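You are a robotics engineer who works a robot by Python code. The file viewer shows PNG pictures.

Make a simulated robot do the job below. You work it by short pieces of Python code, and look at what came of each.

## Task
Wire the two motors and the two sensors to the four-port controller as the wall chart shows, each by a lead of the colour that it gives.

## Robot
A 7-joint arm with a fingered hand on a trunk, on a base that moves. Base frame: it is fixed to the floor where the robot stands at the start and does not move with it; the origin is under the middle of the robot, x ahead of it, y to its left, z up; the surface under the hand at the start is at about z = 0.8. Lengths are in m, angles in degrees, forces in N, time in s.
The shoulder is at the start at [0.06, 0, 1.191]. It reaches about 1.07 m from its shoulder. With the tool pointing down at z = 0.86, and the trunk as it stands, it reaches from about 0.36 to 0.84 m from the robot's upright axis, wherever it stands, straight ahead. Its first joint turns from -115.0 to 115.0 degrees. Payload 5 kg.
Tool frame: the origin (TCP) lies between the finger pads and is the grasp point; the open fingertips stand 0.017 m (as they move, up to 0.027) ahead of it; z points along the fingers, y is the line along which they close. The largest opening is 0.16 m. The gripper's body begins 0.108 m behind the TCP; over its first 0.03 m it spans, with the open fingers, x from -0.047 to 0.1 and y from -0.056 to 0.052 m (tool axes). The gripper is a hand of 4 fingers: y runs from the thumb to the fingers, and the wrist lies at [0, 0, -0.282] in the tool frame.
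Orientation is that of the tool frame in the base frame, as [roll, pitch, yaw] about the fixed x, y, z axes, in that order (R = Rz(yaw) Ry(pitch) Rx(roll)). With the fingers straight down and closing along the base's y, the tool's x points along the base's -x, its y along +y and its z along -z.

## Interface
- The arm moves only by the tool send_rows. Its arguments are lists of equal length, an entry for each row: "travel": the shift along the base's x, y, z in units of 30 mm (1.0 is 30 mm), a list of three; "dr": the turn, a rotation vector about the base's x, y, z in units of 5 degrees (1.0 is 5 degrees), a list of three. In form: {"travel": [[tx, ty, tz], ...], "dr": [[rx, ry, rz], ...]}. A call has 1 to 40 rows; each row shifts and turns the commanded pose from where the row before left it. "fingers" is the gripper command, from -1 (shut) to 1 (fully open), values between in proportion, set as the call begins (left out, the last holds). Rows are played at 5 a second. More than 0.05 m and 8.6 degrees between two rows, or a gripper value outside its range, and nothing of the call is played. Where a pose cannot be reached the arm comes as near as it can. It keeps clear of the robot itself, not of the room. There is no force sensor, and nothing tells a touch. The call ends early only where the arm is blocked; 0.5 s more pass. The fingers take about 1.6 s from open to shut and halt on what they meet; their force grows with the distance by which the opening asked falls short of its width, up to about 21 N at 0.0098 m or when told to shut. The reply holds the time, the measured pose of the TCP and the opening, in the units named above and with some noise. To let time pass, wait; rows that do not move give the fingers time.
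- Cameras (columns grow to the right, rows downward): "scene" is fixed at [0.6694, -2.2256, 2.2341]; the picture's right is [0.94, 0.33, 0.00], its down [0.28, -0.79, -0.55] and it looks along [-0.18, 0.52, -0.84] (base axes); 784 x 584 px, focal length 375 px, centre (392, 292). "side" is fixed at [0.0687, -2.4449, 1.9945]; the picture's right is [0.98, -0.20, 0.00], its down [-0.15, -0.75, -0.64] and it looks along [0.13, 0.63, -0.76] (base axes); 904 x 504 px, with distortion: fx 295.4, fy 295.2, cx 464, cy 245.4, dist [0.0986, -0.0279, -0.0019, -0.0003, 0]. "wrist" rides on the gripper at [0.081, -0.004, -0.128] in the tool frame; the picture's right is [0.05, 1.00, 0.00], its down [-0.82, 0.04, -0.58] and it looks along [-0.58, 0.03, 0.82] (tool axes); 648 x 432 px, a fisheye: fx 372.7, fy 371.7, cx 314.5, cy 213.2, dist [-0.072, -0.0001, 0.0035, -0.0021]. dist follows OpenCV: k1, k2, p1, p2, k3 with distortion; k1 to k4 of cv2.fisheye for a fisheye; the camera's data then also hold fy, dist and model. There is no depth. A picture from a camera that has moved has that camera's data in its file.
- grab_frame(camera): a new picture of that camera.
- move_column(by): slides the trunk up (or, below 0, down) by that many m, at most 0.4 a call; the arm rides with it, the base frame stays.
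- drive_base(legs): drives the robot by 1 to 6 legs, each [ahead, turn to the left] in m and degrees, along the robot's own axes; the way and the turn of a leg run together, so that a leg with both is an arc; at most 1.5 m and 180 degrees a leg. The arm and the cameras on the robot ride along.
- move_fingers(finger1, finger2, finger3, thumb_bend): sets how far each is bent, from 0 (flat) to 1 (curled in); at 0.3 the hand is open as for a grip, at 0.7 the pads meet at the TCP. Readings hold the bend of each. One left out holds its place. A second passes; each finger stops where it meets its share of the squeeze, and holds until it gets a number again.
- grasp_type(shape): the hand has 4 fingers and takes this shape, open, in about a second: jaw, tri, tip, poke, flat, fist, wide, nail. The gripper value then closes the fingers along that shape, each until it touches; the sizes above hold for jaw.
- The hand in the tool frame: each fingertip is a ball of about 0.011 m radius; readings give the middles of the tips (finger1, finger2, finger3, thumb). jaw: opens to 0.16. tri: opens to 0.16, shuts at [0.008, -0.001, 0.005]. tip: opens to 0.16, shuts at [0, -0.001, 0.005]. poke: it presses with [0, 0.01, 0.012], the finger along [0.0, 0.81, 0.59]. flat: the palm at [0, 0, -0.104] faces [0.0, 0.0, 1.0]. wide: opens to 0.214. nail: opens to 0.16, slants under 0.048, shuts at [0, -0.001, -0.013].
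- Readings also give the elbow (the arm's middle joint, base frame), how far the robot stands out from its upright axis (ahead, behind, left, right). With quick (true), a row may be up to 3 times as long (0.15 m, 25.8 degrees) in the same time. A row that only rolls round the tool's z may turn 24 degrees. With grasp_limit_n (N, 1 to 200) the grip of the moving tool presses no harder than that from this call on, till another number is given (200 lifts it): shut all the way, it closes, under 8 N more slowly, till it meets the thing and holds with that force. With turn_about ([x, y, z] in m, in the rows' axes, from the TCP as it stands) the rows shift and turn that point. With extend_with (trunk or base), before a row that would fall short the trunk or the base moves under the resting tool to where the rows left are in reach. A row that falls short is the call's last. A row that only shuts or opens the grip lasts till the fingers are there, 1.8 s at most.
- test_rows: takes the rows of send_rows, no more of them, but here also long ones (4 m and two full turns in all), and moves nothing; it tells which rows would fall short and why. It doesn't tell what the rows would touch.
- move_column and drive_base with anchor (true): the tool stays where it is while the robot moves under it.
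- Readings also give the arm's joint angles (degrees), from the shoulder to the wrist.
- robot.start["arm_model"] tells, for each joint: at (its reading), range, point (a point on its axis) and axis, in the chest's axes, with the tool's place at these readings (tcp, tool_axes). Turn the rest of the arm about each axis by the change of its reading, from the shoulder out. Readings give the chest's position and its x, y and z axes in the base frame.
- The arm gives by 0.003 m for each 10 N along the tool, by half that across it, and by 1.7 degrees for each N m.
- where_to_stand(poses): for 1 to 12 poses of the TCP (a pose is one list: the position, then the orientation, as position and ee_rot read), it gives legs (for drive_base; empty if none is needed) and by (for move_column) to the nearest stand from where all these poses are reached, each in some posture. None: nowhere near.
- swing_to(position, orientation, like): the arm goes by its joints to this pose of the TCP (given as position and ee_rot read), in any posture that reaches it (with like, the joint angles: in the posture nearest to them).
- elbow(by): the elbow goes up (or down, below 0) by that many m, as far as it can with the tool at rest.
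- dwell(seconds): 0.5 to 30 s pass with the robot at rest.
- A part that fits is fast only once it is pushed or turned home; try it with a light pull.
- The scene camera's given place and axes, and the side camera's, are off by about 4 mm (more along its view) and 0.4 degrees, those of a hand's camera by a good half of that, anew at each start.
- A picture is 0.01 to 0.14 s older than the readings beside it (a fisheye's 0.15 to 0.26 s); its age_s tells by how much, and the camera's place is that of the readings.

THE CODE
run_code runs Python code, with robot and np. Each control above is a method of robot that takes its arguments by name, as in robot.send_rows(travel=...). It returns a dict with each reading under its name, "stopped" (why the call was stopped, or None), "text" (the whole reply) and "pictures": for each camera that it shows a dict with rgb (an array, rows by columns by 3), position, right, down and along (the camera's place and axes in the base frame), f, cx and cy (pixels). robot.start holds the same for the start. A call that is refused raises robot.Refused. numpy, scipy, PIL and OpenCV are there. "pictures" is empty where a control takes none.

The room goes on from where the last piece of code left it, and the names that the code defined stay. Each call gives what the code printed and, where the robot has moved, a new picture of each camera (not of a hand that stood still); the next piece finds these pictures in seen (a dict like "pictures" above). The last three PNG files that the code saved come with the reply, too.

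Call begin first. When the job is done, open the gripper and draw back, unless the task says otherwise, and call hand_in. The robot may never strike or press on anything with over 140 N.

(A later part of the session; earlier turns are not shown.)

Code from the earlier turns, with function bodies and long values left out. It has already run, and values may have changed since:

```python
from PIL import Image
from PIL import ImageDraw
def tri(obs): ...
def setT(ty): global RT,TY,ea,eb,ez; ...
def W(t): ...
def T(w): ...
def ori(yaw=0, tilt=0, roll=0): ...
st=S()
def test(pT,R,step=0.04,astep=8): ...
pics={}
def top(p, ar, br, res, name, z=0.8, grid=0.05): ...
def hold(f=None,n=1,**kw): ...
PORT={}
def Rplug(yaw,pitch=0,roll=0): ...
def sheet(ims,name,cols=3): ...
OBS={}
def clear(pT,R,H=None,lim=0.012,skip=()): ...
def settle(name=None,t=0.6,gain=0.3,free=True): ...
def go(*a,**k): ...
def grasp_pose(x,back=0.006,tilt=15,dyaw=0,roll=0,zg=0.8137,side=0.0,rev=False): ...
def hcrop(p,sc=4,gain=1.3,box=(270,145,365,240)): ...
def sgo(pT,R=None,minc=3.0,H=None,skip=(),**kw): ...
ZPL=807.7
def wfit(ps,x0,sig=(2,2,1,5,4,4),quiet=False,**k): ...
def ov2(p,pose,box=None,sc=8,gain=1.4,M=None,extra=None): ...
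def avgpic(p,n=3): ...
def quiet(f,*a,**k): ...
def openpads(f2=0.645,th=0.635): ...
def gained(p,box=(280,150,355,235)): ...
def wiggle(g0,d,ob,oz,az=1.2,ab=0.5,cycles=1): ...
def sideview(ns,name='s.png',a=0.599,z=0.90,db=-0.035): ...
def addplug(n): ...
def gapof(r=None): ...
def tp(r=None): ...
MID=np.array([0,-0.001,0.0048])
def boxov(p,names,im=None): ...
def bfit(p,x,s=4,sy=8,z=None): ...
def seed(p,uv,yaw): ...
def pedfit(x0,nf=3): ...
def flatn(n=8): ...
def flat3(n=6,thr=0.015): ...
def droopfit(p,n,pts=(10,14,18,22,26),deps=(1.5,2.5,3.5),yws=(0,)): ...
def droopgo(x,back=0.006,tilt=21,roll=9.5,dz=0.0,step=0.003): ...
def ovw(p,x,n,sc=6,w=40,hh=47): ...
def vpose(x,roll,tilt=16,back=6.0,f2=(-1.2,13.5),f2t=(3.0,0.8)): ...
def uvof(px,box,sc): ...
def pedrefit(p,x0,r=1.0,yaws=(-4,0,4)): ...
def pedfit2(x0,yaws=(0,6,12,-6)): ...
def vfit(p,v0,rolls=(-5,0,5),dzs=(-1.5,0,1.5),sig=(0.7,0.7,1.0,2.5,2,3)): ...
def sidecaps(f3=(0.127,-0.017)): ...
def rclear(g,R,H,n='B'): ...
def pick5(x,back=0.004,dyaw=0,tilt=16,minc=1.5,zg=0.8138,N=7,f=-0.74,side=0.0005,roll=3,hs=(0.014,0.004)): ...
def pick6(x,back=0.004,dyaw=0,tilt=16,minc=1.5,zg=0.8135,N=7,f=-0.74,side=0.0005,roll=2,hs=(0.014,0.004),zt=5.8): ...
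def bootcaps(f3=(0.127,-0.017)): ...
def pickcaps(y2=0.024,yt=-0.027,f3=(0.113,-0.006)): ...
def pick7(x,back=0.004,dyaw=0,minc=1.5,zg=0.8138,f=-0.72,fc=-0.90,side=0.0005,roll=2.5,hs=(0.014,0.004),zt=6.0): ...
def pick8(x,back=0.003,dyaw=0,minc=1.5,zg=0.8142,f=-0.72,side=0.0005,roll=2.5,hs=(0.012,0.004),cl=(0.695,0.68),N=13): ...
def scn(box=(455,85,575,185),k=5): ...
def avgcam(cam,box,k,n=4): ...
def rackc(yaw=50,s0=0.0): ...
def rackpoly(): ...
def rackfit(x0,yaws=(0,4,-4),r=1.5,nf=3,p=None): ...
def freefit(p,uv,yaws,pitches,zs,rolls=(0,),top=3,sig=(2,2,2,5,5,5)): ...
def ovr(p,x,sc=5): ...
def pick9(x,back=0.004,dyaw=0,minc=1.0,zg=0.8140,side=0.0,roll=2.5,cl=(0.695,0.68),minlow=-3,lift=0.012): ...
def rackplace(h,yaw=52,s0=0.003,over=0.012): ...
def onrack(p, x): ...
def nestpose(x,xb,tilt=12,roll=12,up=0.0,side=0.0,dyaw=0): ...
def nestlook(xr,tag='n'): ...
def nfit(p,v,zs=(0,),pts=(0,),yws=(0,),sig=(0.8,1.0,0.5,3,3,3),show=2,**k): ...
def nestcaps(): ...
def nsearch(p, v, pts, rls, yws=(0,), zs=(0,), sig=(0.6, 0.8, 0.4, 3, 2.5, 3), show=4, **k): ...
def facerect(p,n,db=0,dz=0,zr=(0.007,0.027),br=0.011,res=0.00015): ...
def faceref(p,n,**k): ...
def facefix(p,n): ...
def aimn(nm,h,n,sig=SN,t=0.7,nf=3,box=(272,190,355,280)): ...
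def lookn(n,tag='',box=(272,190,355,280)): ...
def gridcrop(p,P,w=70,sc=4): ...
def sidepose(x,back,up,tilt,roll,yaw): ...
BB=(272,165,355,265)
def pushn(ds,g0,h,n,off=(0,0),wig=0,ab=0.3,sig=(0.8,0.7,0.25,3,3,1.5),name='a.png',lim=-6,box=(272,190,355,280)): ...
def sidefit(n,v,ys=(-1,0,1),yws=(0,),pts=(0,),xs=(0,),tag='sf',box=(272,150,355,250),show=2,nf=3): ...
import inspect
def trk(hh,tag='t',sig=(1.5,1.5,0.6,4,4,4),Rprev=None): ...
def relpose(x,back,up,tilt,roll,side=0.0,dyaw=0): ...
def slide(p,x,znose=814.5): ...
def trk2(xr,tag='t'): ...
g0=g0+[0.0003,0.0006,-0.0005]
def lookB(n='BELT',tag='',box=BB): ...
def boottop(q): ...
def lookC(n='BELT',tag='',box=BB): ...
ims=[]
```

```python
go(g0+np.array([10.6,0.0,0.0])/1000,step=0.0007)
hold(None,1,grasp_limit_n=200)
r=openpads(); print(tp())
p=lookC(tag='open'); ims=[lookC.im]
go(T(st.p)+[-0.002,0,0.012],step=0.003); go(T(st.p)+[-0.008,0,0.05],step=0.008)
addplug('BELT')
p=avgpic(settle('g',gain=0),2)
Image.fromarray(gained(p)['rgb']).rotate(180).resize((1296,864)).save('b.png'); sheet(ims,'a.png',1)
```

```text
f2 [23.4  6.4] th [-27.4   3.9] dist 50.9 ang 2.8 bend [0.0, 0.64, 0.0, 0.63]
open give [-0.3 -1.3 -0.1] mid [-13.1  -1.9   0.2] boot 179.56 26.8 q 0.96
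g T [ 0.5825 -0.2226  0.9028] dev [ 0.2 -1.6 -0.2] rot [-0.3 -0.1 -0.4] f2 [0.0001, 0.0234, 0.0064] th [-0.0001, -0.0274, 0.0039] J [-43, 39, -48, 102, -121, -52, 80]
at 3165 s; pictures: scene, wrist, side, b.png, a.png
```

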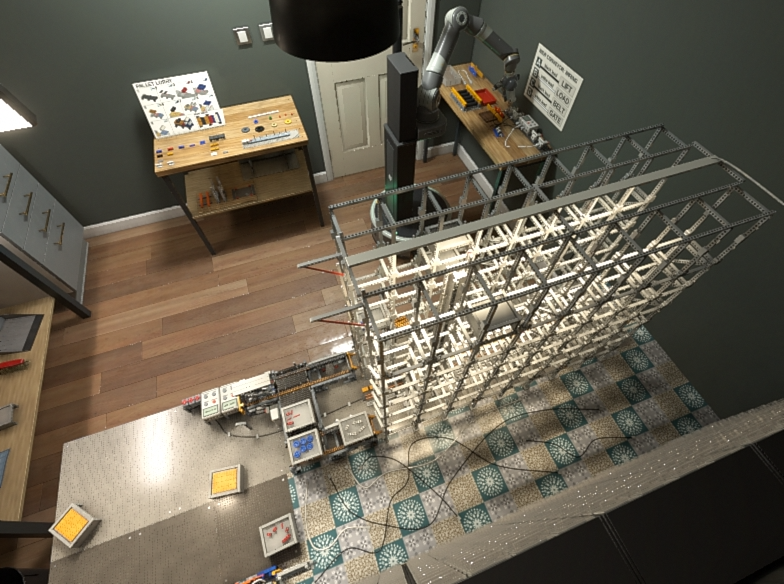

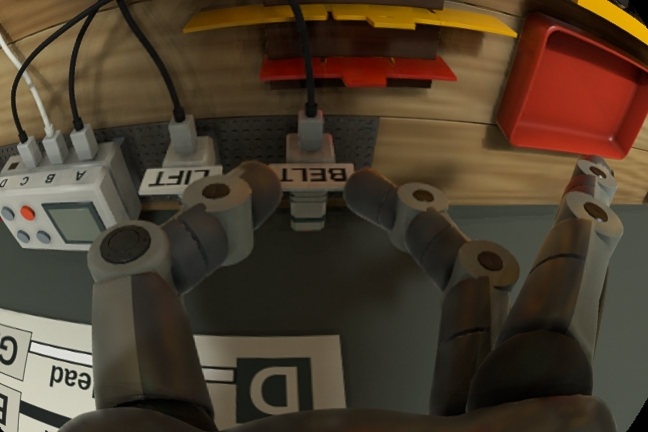

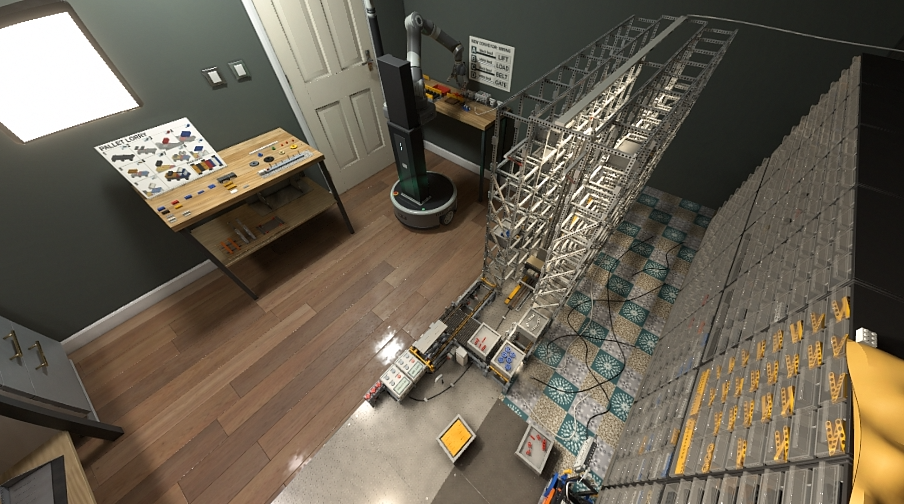

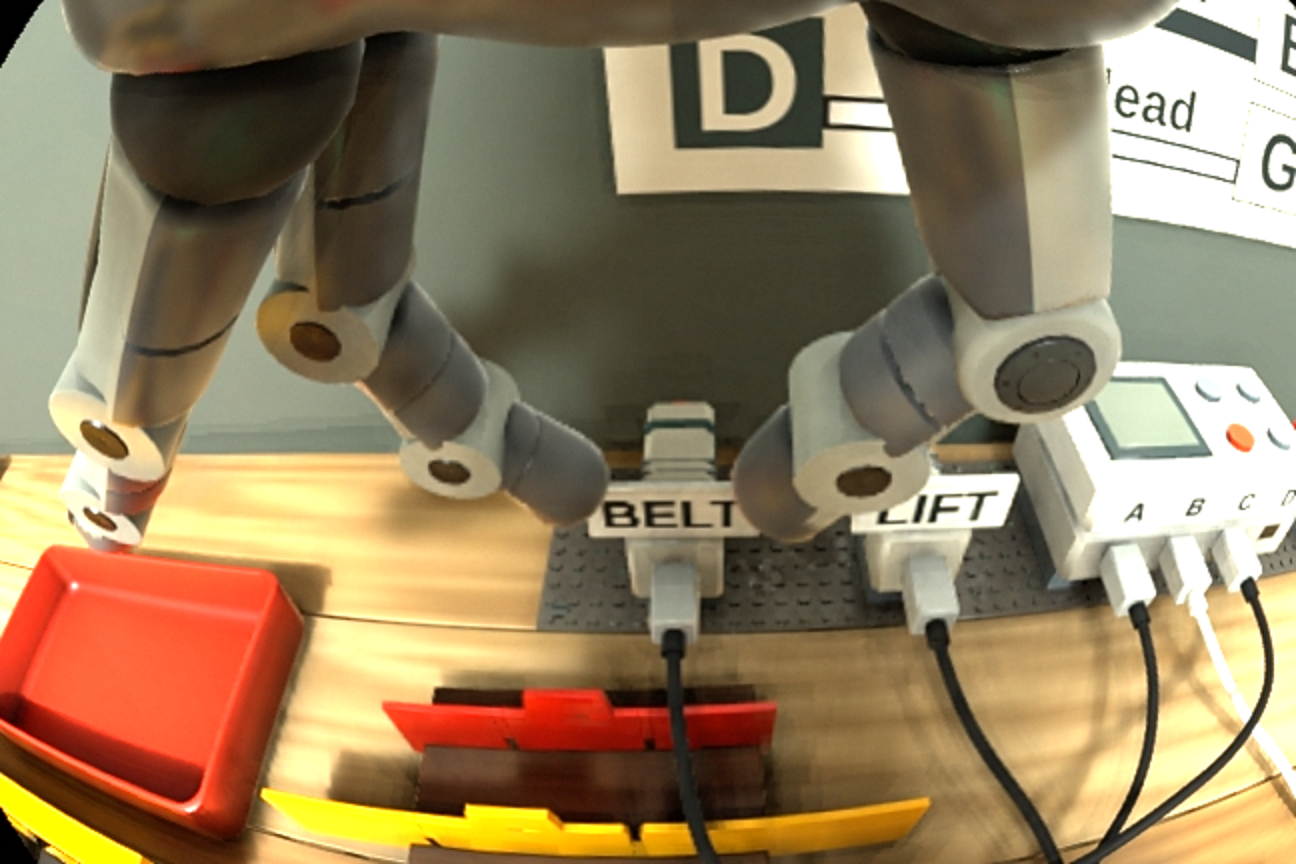

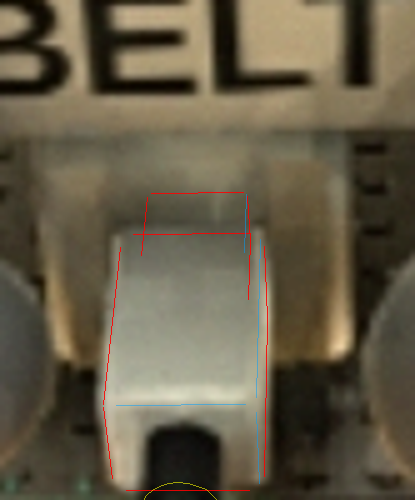

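```python
go(T(st.p)+[-0.03,0,0.04],step=0.015)
hold(0.3,3,grasp_limit_n=200)
sideview(['BELT','LIFT','C'],'a.png')
```

```text
at 3178 s; pictures: scene, wrist, side, a.png
```

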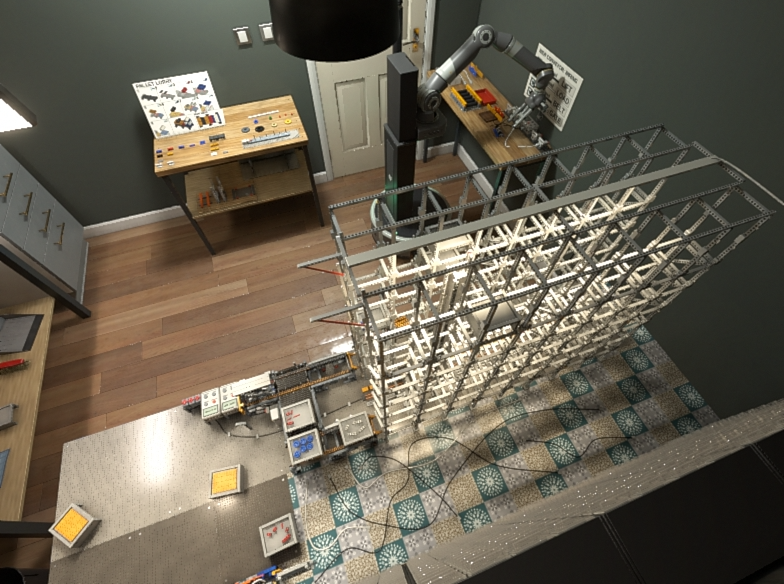

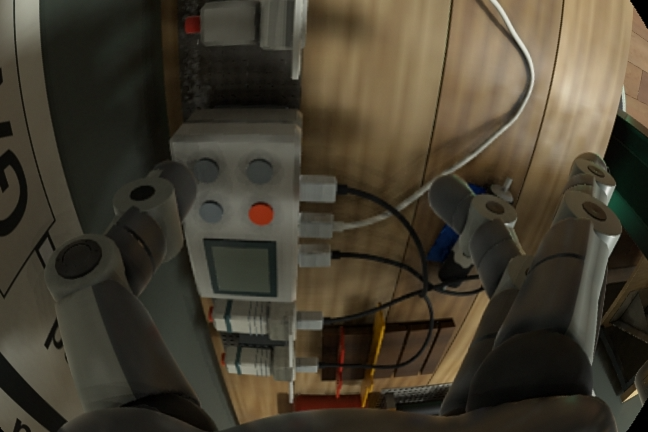

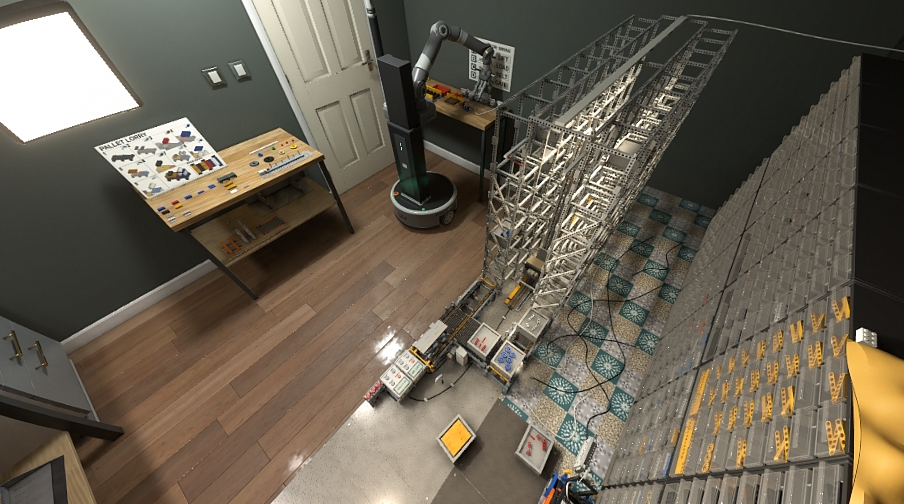

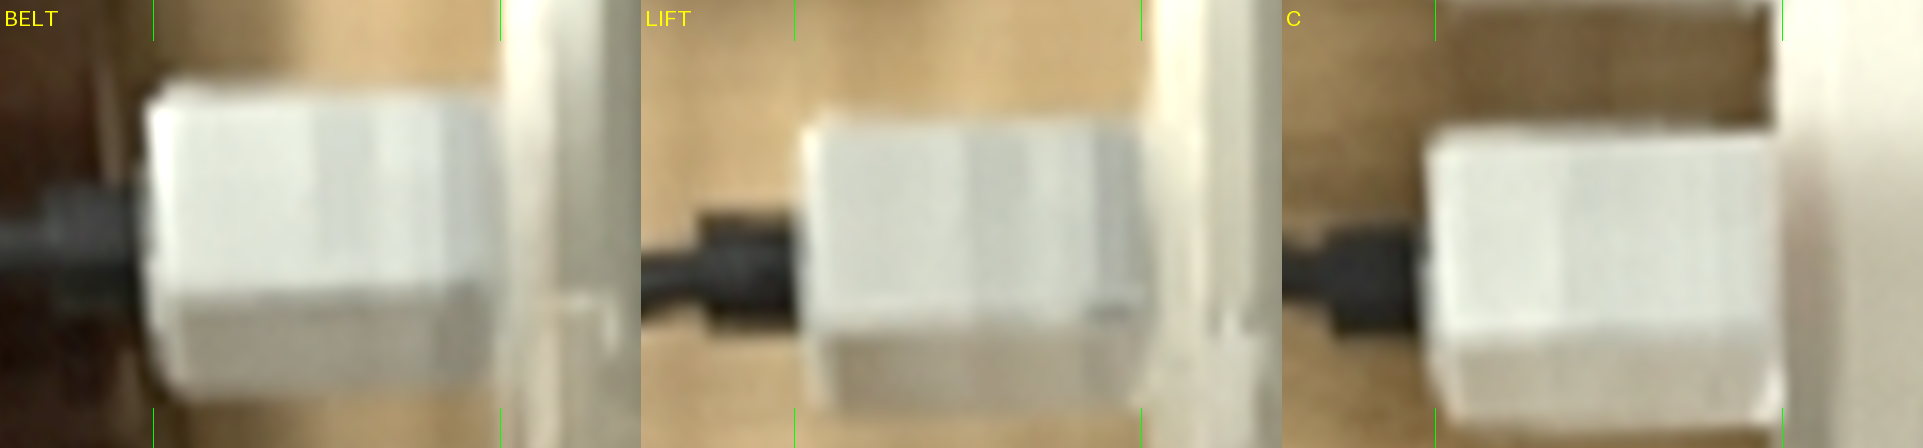

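```python
sgo([0.55,-0.42,0.97],step=0.02)
sgo([0.50,-0.20,0.99],ori(0,0,0),step=0.03,astep=7)
print(T(np.array([0.1387,-0.299,0])), RT)
for pos,yaw in [((0.50,0.10,0.95),0),((0.50,0.2,0.95),0),((0.526,0.22,0.82),-90),((0.57,0.21,0.82),-90),((0.526,0.22,0.82),90)]:
    print(pos,yaw,test(np.array(pos),ori(yaw,0,0))[:330].replace('\n',' | '))
for n in ['clearbox','blue','tray','conv','sidewall','pallet']: print(n,np.round(OBS[n][0],3),np.round(OBS[n][1],3))
```

```text
[-0.08204924 -0.31922815  0.        ] [[ 0.77384021 -0.63338087  0.        ]
 [ 0.63338087  0.77384021  0.        ]
 [ 0.          0.          1.        ]]
(0.5, 0.1, 0.95) 0 every row is in reach | fingertips at the last pose, as now bent (base frame): [[0.221, 0.472, 0.964], [0.284, 0.442, 0.942], [0.267, 0.51, 0.964], [0.364, 0.344, 0.946]]
(0.5, 0.2, 0.95) 0 every row is in reach | fingertips at the last pose, as now bent (base frame): [[0.158, 0.549, 0.965], [0.221, 0.519, 0.943], [0.205, 0.587, 0.965], [0.302, 0.421, 0.946]]
(0.526, 0.22, 0.82) -90 would fall short: row 8, 9, 10, 11, 12 (row 8: joint 7 at its end (1 is at the shoulder); short by 0.031 m and 6.0 degrees; another posture of the arm reaches the last pose; with extend_with the robot looks for a place from which the rows are in reach) | fingertips at the last pose, as now bent (base frame): [[0.345, 0.607, 0.834]
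(0.57, 0.21, 0.82) -90 would fall short: row 8, 9, 10, 11, 12 (row 8: joint 7 at its end (1 is at the shoulder); short by 0.033 m and 7.0 degrees; no clear posture reaches the last pose from here; it does with the base 0.1 m ahead and 0.0 to the left; it does with the tool turned by [15.0, -1.0, 0.0] degrees about the base axes; with extend_with the r
(0.526, 0.22, 0.82) 90 every row is in reach | fingertips at the last pose, as now bent (base frame): [[0.19, 0.402, 0.834], [0.22, 0.465, 0.812], [0.152, 0.448, 0.834], [0.318, 0.546, 0.815]]
clearbox [0.435 0.326 0.83 ] [0.07  0.098 0.03 ]
blue [0.655 0.33  0.822] [0.025 0.09  0.022]
tray [ 0.562 -0.006  0.82 ] [0.052 0.081 0.02 ]
conv [0.43  0.015 0.83 ] [0.075 0.113 0.03 ]
sidewall [0.   0.6  1.25] [1.   0.1  1.25]
pallet [ 0.5   -0.197  0.807] [0.065 0.051 0.008]
at 3182 s; pictures: scene, wrist, side
```

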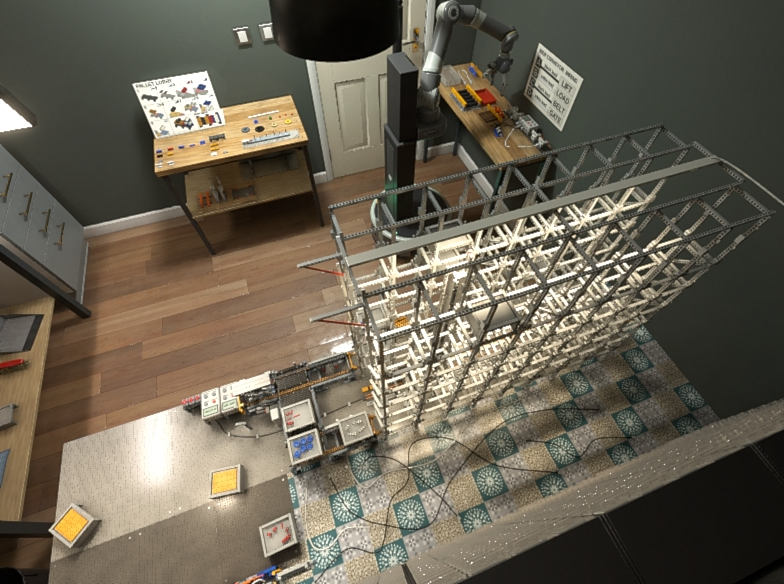

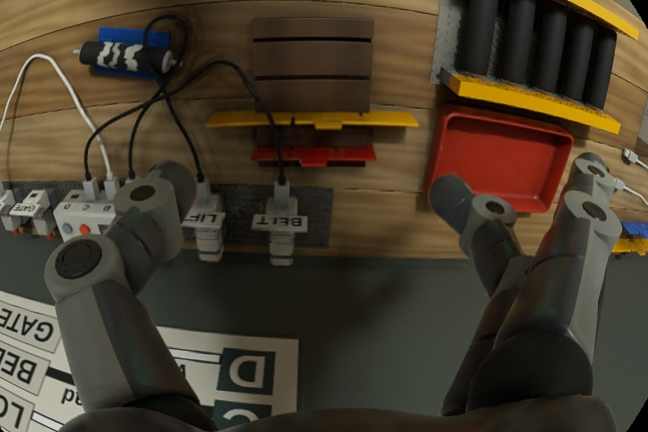

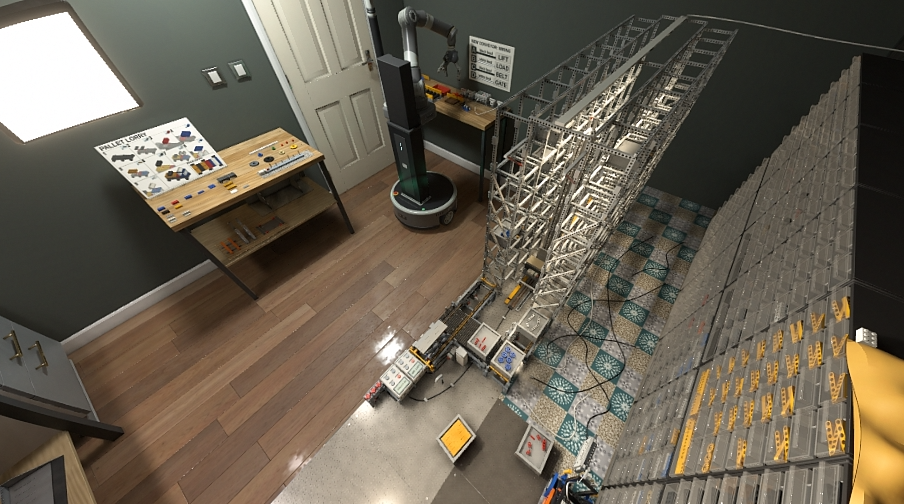

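```python
print([k for k in st.last.keys()])
for b in (-0.05,0.08,0.18):
    r=sgo([0.50,b,0.98],ori(0,0,0),step=0.03); print(np.round(T(np.array(r['elbow'])),3),[round(j) for j in r['joint angles']])
p=avgpic(settle('w1'),3)
top(gained(p),(0.33,0.72),(0.05,0.50),0.0005,'a.png',z=0.805)
```

```text
['stopped', 'text', 'clock', 'position', 'ee_rot', 'grip_width', 'shape', 'bend', 'fingertips', 'joint angles', 'elbow', "joints allow a turn about the tool's z of", 'trunk travel left (down, up)', 'robot x, y, heading', 'stands out', 'chest position', 'chest axes', 'pictures']
[ 0.133 -0.109  1.38 ] [-59, 38, -48, 89, -128, -80, 119]
[ 0.144 -0.066  1.336] [-61, 46, -44, 72, -123, -88, 135]
[ 0.172 -0.039  1.28 ] [-58, 56, -39, 50, -118, -99, 150]
w1 T [0.4995 0.1795 0.9794] dev [-1.  -0.9 -1.2] rot [-0.1  0.3  0.1] f2 [-0.0001, 0.0617, 0.0061] th [0.001, -0.0648, 0.0032] J [-58, 56, -39, 50, -118, -99, 150]
at 3187 s; pictures: scene, wrist, side, a.png
```

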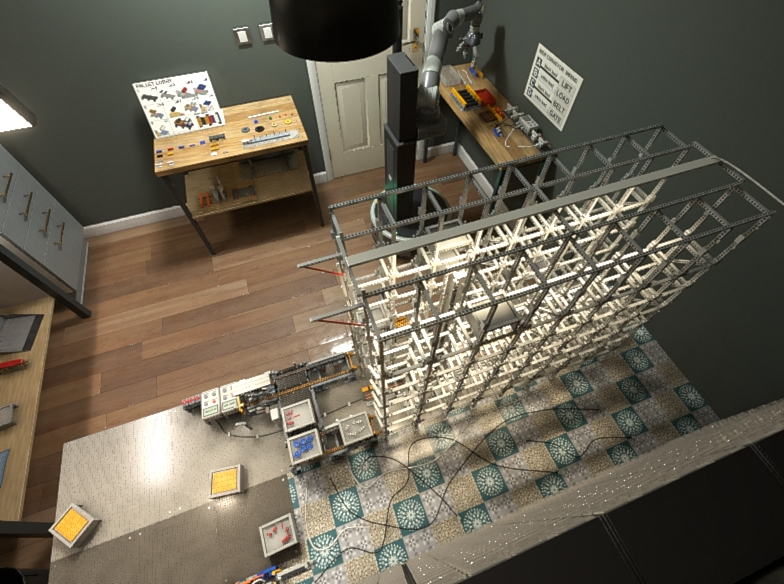

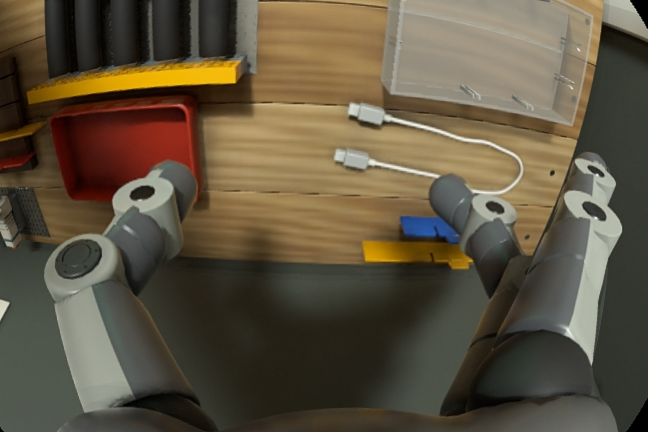

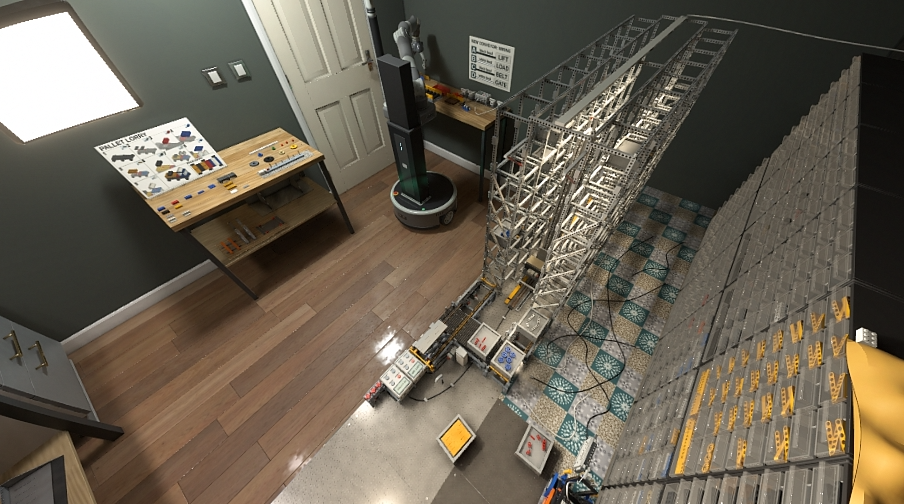

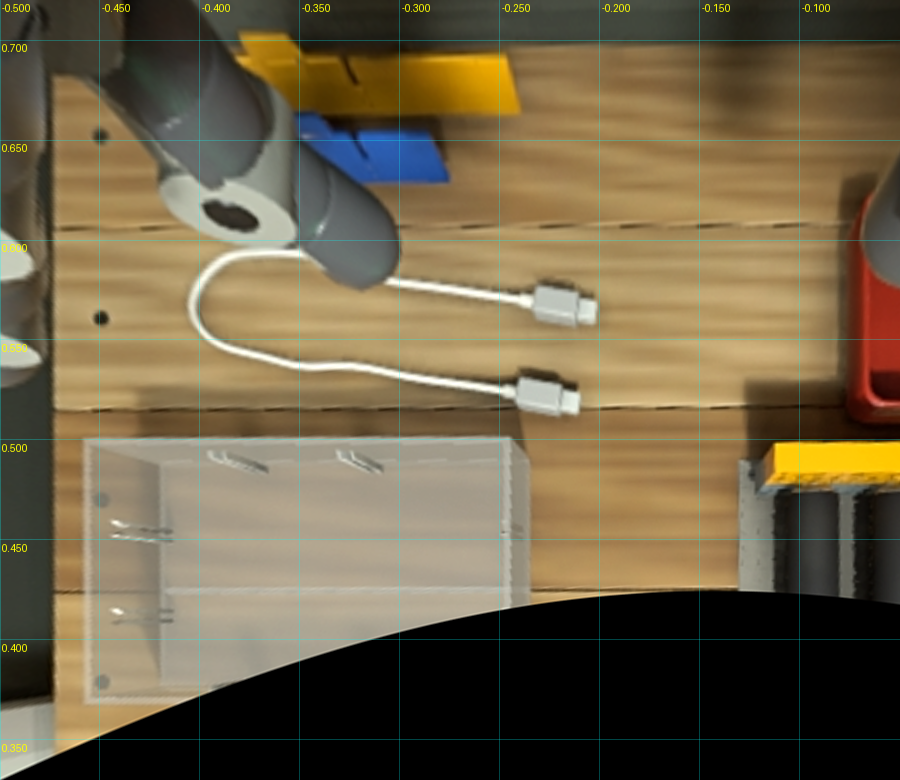

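```python
print(st.last["joints allow a turn about the tool's z of"], st.last['trunk travel left (down, up)'])
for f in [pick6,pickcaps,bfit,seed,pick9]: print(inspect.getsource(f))
print(robot.start['arm_model'] if len(str(robot.start['arm_model']))<1500 else str(robot.start['arm_model'])[:1500])
```

```text
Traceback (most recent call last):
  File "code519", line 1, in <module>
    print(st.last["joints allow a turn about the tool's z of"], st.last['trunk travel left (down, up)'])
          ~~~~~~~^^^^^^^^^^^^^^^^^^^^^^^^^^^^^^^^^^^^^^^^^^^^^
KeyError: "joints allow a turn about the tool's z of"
at 3187 s; pictures: none, as the robot has not moved
```

```python
OBS['blue']=(np.array([0.631,0.335,0.82]),np.array([0.003,0.062,0.02]),np.eye(3))
OBS['yel2']=(np.array([0.666,0.335,0.82]),np.array([0.003,0.097,0.02]),np.eye(3))
OBS['yel2tab']=(np.array([0.666,0.345,0.826]),np.array([0.003,0.03,0.025]),np.eye(3))
for yw in (80,160,220,263):
    r=sgo([0.52,0.19,0.97],ori(yw,0,0),step=0.02,astep=8); print(r['stopped'],[round(j) for j in r['joint angles']])
r=sgo([0.55,0.20,0.93],ori(263,0,0),step=0.02)
hold(-0.5,2)
p=avgpic(settle('w2'),3)
im=boxov(p,['blue','yel2','yel2tab','clearbox','tray','conv']); im.rotate(180).save('b.png')
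xP1=bfit(p,[568,221,ZPL,263,0,0],s=5); xP2=bfit(p,[521,229,ZPL,263,0,0],s=5)
sheet([ovr(p,xP1),ovr(p,xP2)],'a.png',2)
```

```text
None [-52, 60, -29, 40, -124, -101, 76]
None [-49, 59, -22, 40, -130, -100, -3]
None [-46, 58, -14, 40, -138, -99, -61]
None [-45, 58, -9, 40, -142, -99, -102]
w2 T [0.5506 0.2004 0.9298] dev [ 1.1  0.9 -0.5] rot [-0.1 -0.  -0.2] f2 [0.0001, 0.0297, 0.0072] th [-0.0006, -0.0341, 0.0045] J [-42, 70, -8, 22, -139, -106, -98]
bfit [564.  219.6 807.7 260.3] grey 0.34 n 54 med 0.29
bfit [519.  229.1 807.7 258.9] grey 0.34 n 45 med 0.26
at 3200 s; pictures: scene, wrist, side, b.png, a.png
```

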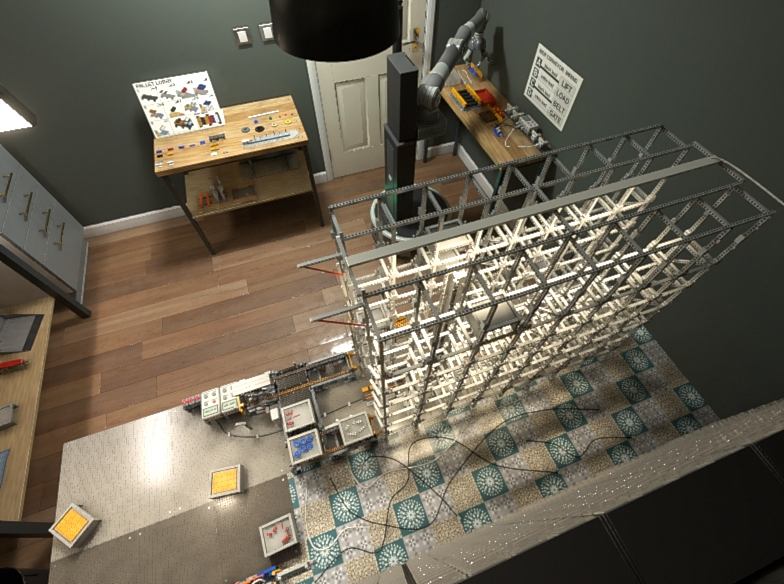

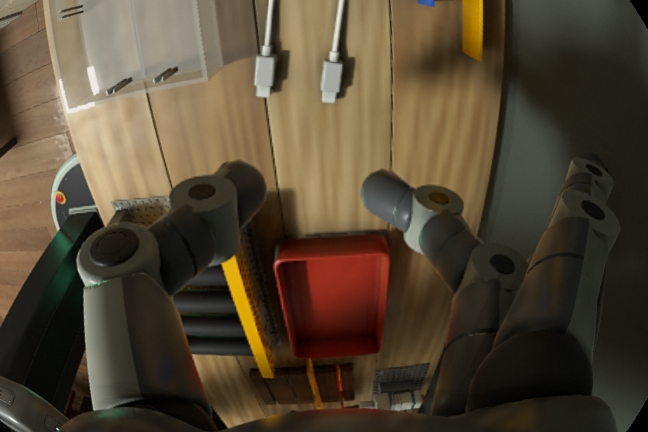

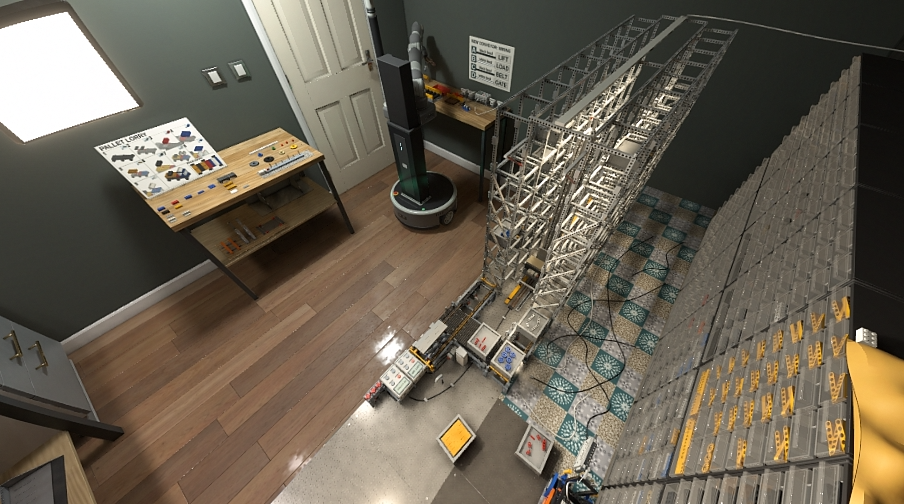

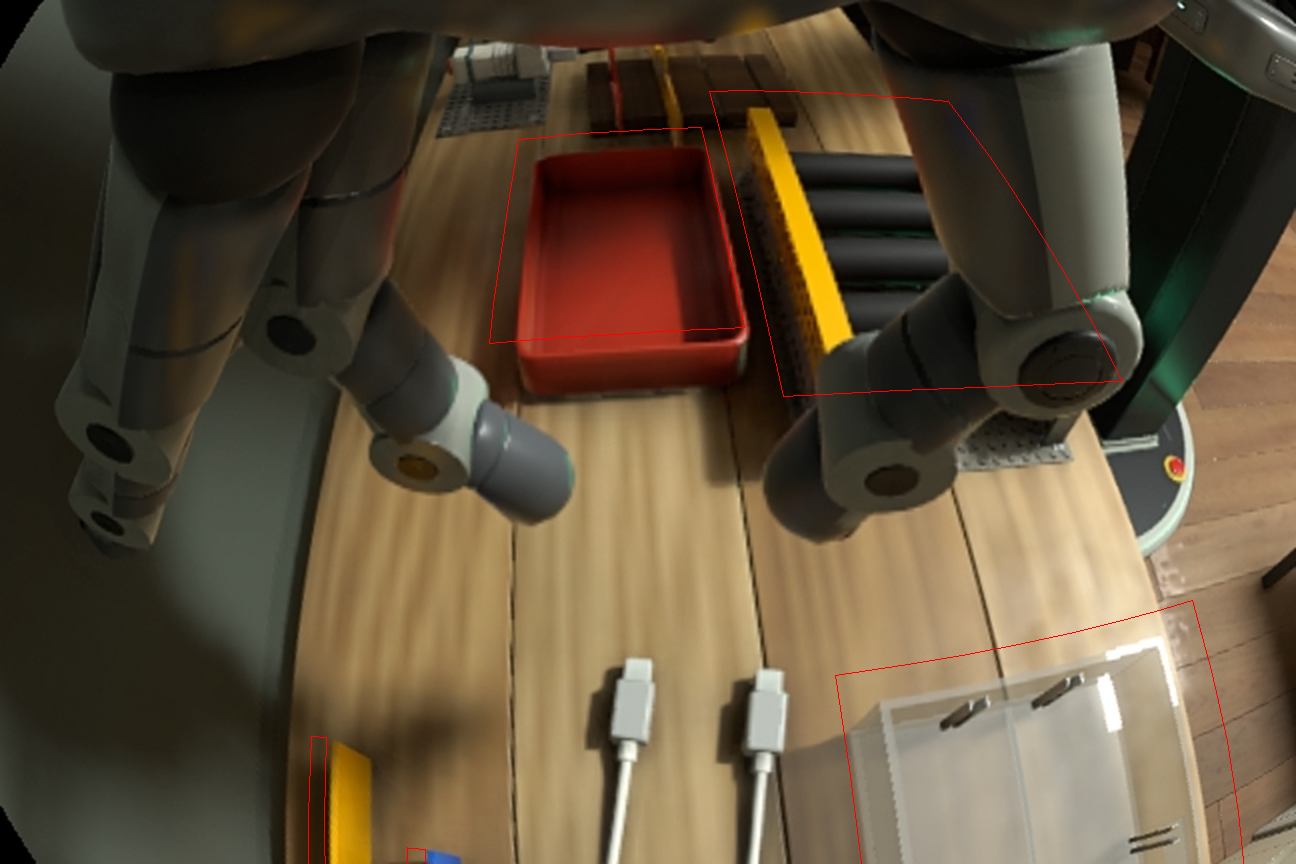

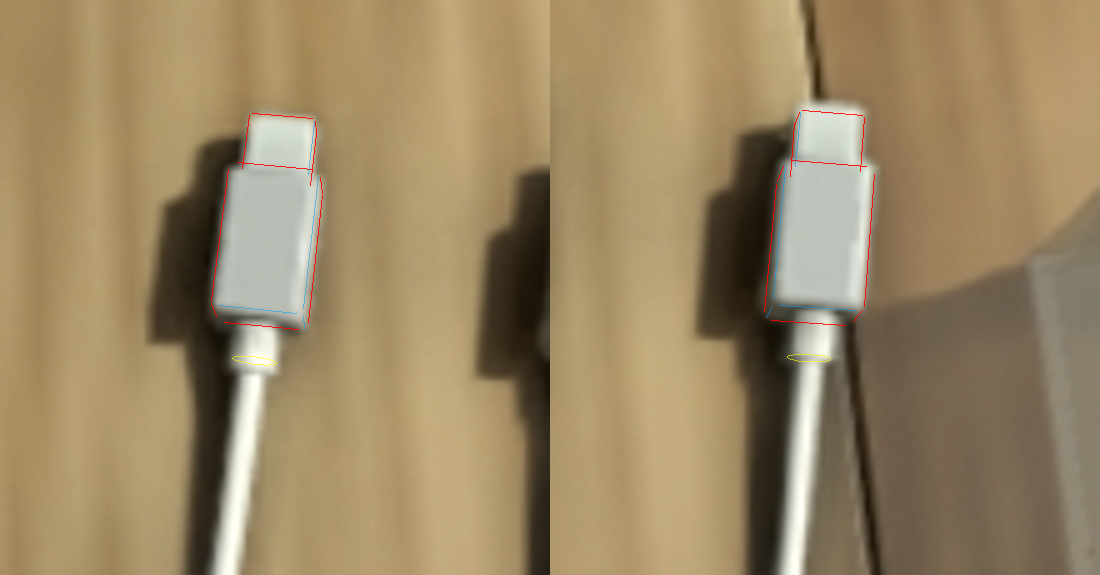

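```python
sh=np.array(r['chest position'])+np.array(r['chest axes']).T@np.array([0.06,0,0.0001]) if 'chest position' in r else None
print('shoulder',T(sh),'now',np.linalg.norm(st.p+st.R@np.array([0,0,-0.282])-sh))
for tl in (0,-6,-10,-14):
    g,R=grasp_pose(xP1,back=0.003,tilt=tl,dyaw=0,zg=0.8138,side=0.0005,roll=2.5)
    print(tl,round(np.linalg.norm(W(g)+R@np.array([0,0,-0.282])-sh),3),test(g,R)[:40].replace('\n','|'),clear(g,R,pickcaps(),lim=0.02),clear(g,R,pickcaps(f3=(0.125,-0.015)),lim=0.01))
```

```text
shoulder [-0.0226458  -0.31620818  1.092318  ] now 0.7807389559100514
0 0.79 would fall short: row 3 (row 3: the arm  {'f2/table': 0.3, 'f1/table': 16.2, 'f3/table': 16.2, 'th/table': -1.9, 'f1/wall': 19.7, 'th/clearbox': -10.9, 'f1/yel2': -6.8} {'f2/table': 0.3, 'th/table': -1.9, 'f1/wall': 8.3, 'th/clearbox': -10.9, 'f1/yel2': 5.6}
-6 0.766 every row is in reach|fingertips at the  {'f2/table': 0.4, 'f1/table': 19.3, 'f3/table': 13.0, 'th/table': -1.9, 'th/clearbox': -11.5, 'f1/yel2': -3.9} {'f2/table': 0.4, 'th/table': -1.9, 'f1/wall': 8.8, 'th/clearbox': -11.5, 'f1/yel2': 8.3}
-10 0.751 every row is in reach|fingertips at the  {'f2/table': 0.4, 'f3/table': 10.8, 'th/table': -1.9, 'th/clearbox': -9.8, 'f1/yel2': -2.1} {'f2/table': 0.4, 'th/table': -1.9, 'f1/wall': 9.1, 'th/clearbox': -9.8}
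-14 0.736 every row is in reach|fingertips at the  {'f2/table': 0.4, 'f3/table': 8.6, 'th/table': -1.9, 'th/clearbox': -6.9, 'f1/yel2': -0.4} {'f2/table': 0.4, 'th/table': -1.9, 'f1/wall': 9.5, 'th/clearbox': -6.9}
at 3200 s; pictures: scene, wrist, side
```

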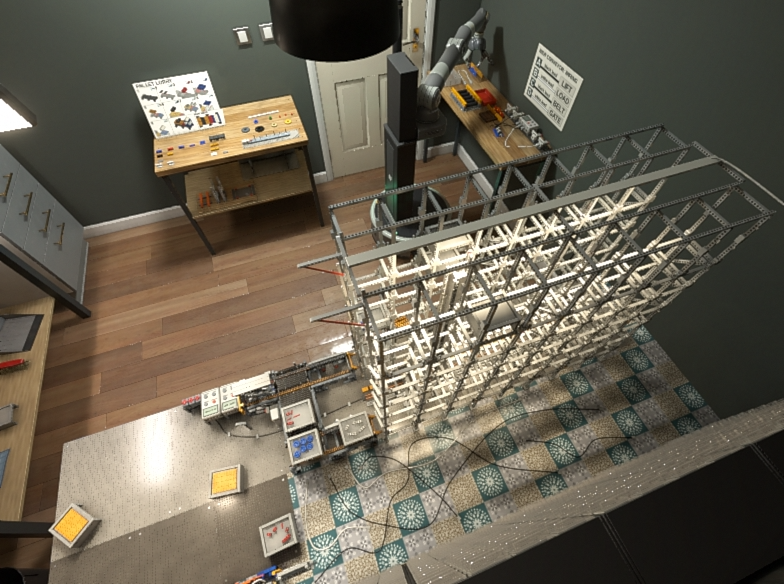

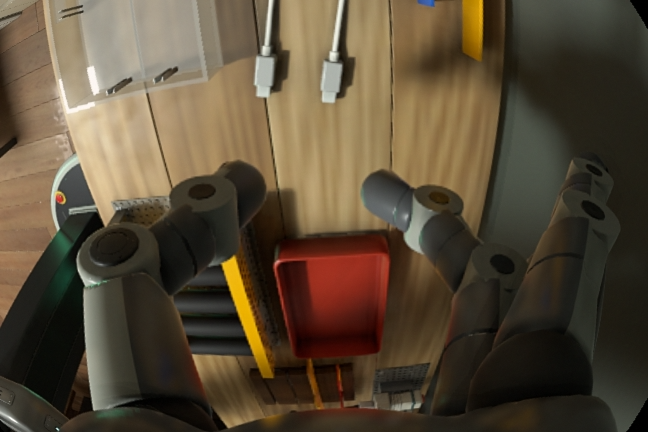

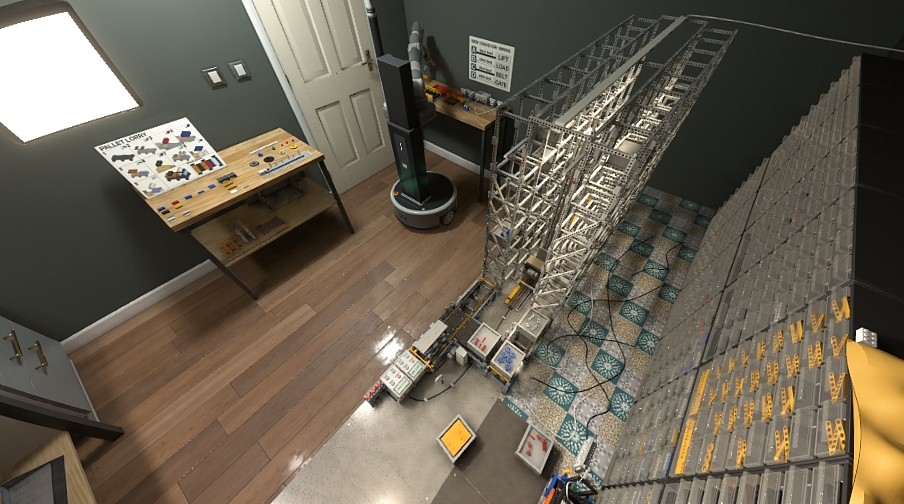

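```python
def gc(p,box,sc=8):
    x0,y0,x1,y1=box; im=Image.fromarray(gained(p)['rgb'][y0:y1,x0:x1]).resize(((x1-x0)*sc,(y1-y0)*sc),Image.BICUBIC); d=ImageDraw.Draw(im)
    for x in range((x0//10+1)*10,x1,10): d.line([((x-x0+0.5)*sc,0),((x-x0+0.5)*sc,12)],fill=(255,0,0)); d.text(((x-x0+0.5)*sc+2,10),str(x),fill=(255,0,0))
    for y in range((y0//10+1)*10,y1,10): d.line([(0,(y-y0+0.5)*sc),(12,(y-y0+0.5)*sc)],fill=(255,0,0)); d.text((14,(y-y0+0.5)*sc-5),str(y),fill=(255,0,0))
    return im
sheet([gc(pics['w1'],(365,60,425,115)),gc(pics['w2'],(180,45,240,100)),gc(pics['w1'],(345,225,405,280)),gc(pics['w2'],(445,25,505,80))],'a.png',4)
```

```text
at 3200 s; pictures: a.png
```

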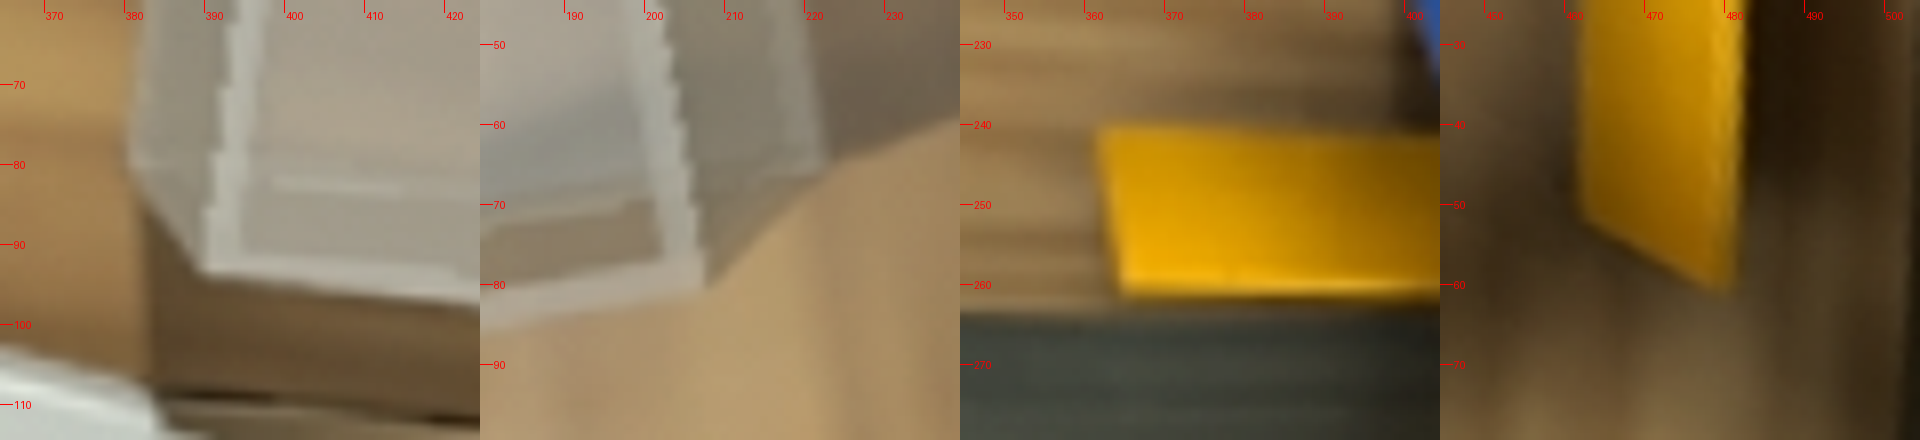

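```python
for nm,u1,u2 in [('box top',(389.5,94),(207.8,80.7)),('box base',(380.5,81),(223,66)),('yel top',(364.5,261.5),(481,61.5)),('yel base',(361.5,240.3),(462,52))]:
    X,e=tri([(pics['w1'],np.array(u1)),(pics['w2'],np.array(u2))]); print(nm,np.round(T(X),4),e)
    if nm=='box top': bt=T(X)
    if nm=='yel top': yt=T(X)
OBS['clearbox']=(np.array([bt[0]+0.001-0.06,bt[1]-0.001+0.095,(0.802+bt[2]+0.001)/2]),np.array([0.06,0.095,(bt[2]+0.001-0.802)/2]),np.eye(3))
OBS['yel2']=(np.array([yt[0]-0.001,yt[1]-0.001+0.09,(0.802+yt[2]+0.001)/2]),np.array([0.002,0.09,(yt[2]+0.001-0.802)/2]),np.eye(3))
for tl in (-10,-14):
  for dy in (0,-4):
    g,R=grasp_pose(xP1,back=0.003,tilt=tl,dyaw=dy,zg=0.8138,side=0.0005,roll=2.5)
    print(tl,dy,clear(g,R,pickcaps(),lim=0.02),clear(g,R,pickcaps(f3=(0.125,-0.015)),lim=0.01))
```

```text
box top [0.49   0.235  0.8482] [array([ 0.2, -0.1]), array([0.2, 0.2])]
box base [0.4902 0.2351 0.8082] [array([ 0.1, -0.1]), array([0.1, 0.1])]
yel top [0.6603 0.2386 0.8412] [array([ 0.3, -0.3]), array([0.4, 0.4])]
yel base [0.6591 0.2385 0.8098] [array([ 0.1, -0.1]), array([0.2, 0.2])]
-10 0 {'f2/table': 0.4, 'f3/table': 10.8, 'th/table': -1.9, 'th/clearbox': 7.6, 'f1/yel2': 1.2} {'f2/table': 0.4, 'th/table': -1.9, 'f1/wall': 9.1, 'th/clearbox': 7.6}
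-10 -4 {'f2/table': 0.4, 'f3/table': 10.8, 'th/table': -1.9, 'th/clearbox': 6.1, 'f1/yel2': 6.5} {'f2/table': 0.4, 'th/table': -1.9, 'f1/wall': 9.1, 'th/clearbox': 6.1}
-14 0 {'f2/table': 0.4, 'f3/table': 8.6, 'th/table': -1.9, 'th/clearbox': 8.7, 'f1/yel2': 2.9} {'f2/table': 0.4, 'th/table': -1.9, 'f1/wall': 9.5, 'th/clearbox': 8.7}
-14 -4 {'f2/table': 0.4, 'f3/table': 8.6, 'th/table': -1.9, 'th/clearbox': 6.5, 'f1/yel2': 8.5} {'f2/table': 0.4, 'th/table': -1.9, 'f1/wall': 9.6, 'th/clearbox': 6.5}
at 3200 s; pictures: none, as the robot has not moved
```

```python
g,R=grasp_pose(xP1,back=0.003,tilt=-12,dyaw=-3,zg=0.8138,side=0.0005,roll=2.5)
hold(-0.75,2,grasp_limit_n=200)
r=sgo(g+[0,0,0.05],R,step=0.012,astep=4,minc=2); print([round(j) for j in r['joint angles']])
p=avgpic(settle('w3'),2); xP1=bfit(p,xP1,s=4,sy=4)
xf=wfit([gained(p)],xP1,sig=(3,3,6,3,0.05,0.05),srs=(2,1.5,1.2))
g,R=grasp_pose(xP1,back=0.003,tilt=-12,dyaw=-3,zg=0.8138,side=0.0005,roll=2.5)
r=sgo(g+[0,0,0.016],R,step=0.008,astep=4,minc=2)
p=avgpic(settle('w4'),2); xP1=bfit(p,xP1,s=3,sy=4)
xf=wfit([gained(p)],xP1,sig=(3,3,6,3,0.05,0.05),srs=(2,1.5,1.2))
xm=wfit([gained(pics[k]) for k in ('w2','w3','w4')],xP1,sig=(3,3,6,3,0.05,0.05),srs=(4,3,2,1.5,1.2))
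sheet([ovr(p,xP1)],'a.png',1)
```

```text
[-44, 62, -12, 49, -143, -70, -115]
w3 T [0.5647 0.2217 0.8675] dev [ 0.4  0.4 -2.3] rot [-0.2 -0.1  0.2] f2 [0.0006, 0.0195, 0.0065] th [-0.0001, -0.0231, 0.004] J [-44, 62, -12, 49, -143, -70, -115]
bfit [564.8 220.8 807.7 259.9] grey 0.35 n 70 med 0.11
world abz,yaw,pitch,roll [564.8  220.84 807.89 259.85   0.     0.02] sd [0.04 0.28 1.06 0.2  0.05 0.05] n 70 med 0.11
w4 T [0.5654 0.2232 0.8343] dev [ 0.1  0.9 -0.8] rot [-0.1 -0.1  0.2] f2 [0.0006, 0.0195, 0.0065] th [-0.0001, -0.0231, 0.004] J [-46, 65, -16, 49, -139, -68, -118]
bfit [564.7 220.5 807.7 260. ] grey 0.30 n 55 med 0.35
world abz,yaw,pitch,roll [564.86 221.88 812.12 260.43   0.     0.  ] sd [0.04 0.26 0.67 0.2  0.05 0.05] n 59 med 0.12
world abz,yaw,pitch,roll [564.74 221.16 810.2  259.85   0.     0.  ] sd [0.04 0.24 0.71 0.21 0.05 0.05] n 174 med 0.25
at 3205 s; pictures: scene, wrist, side, a.png
```

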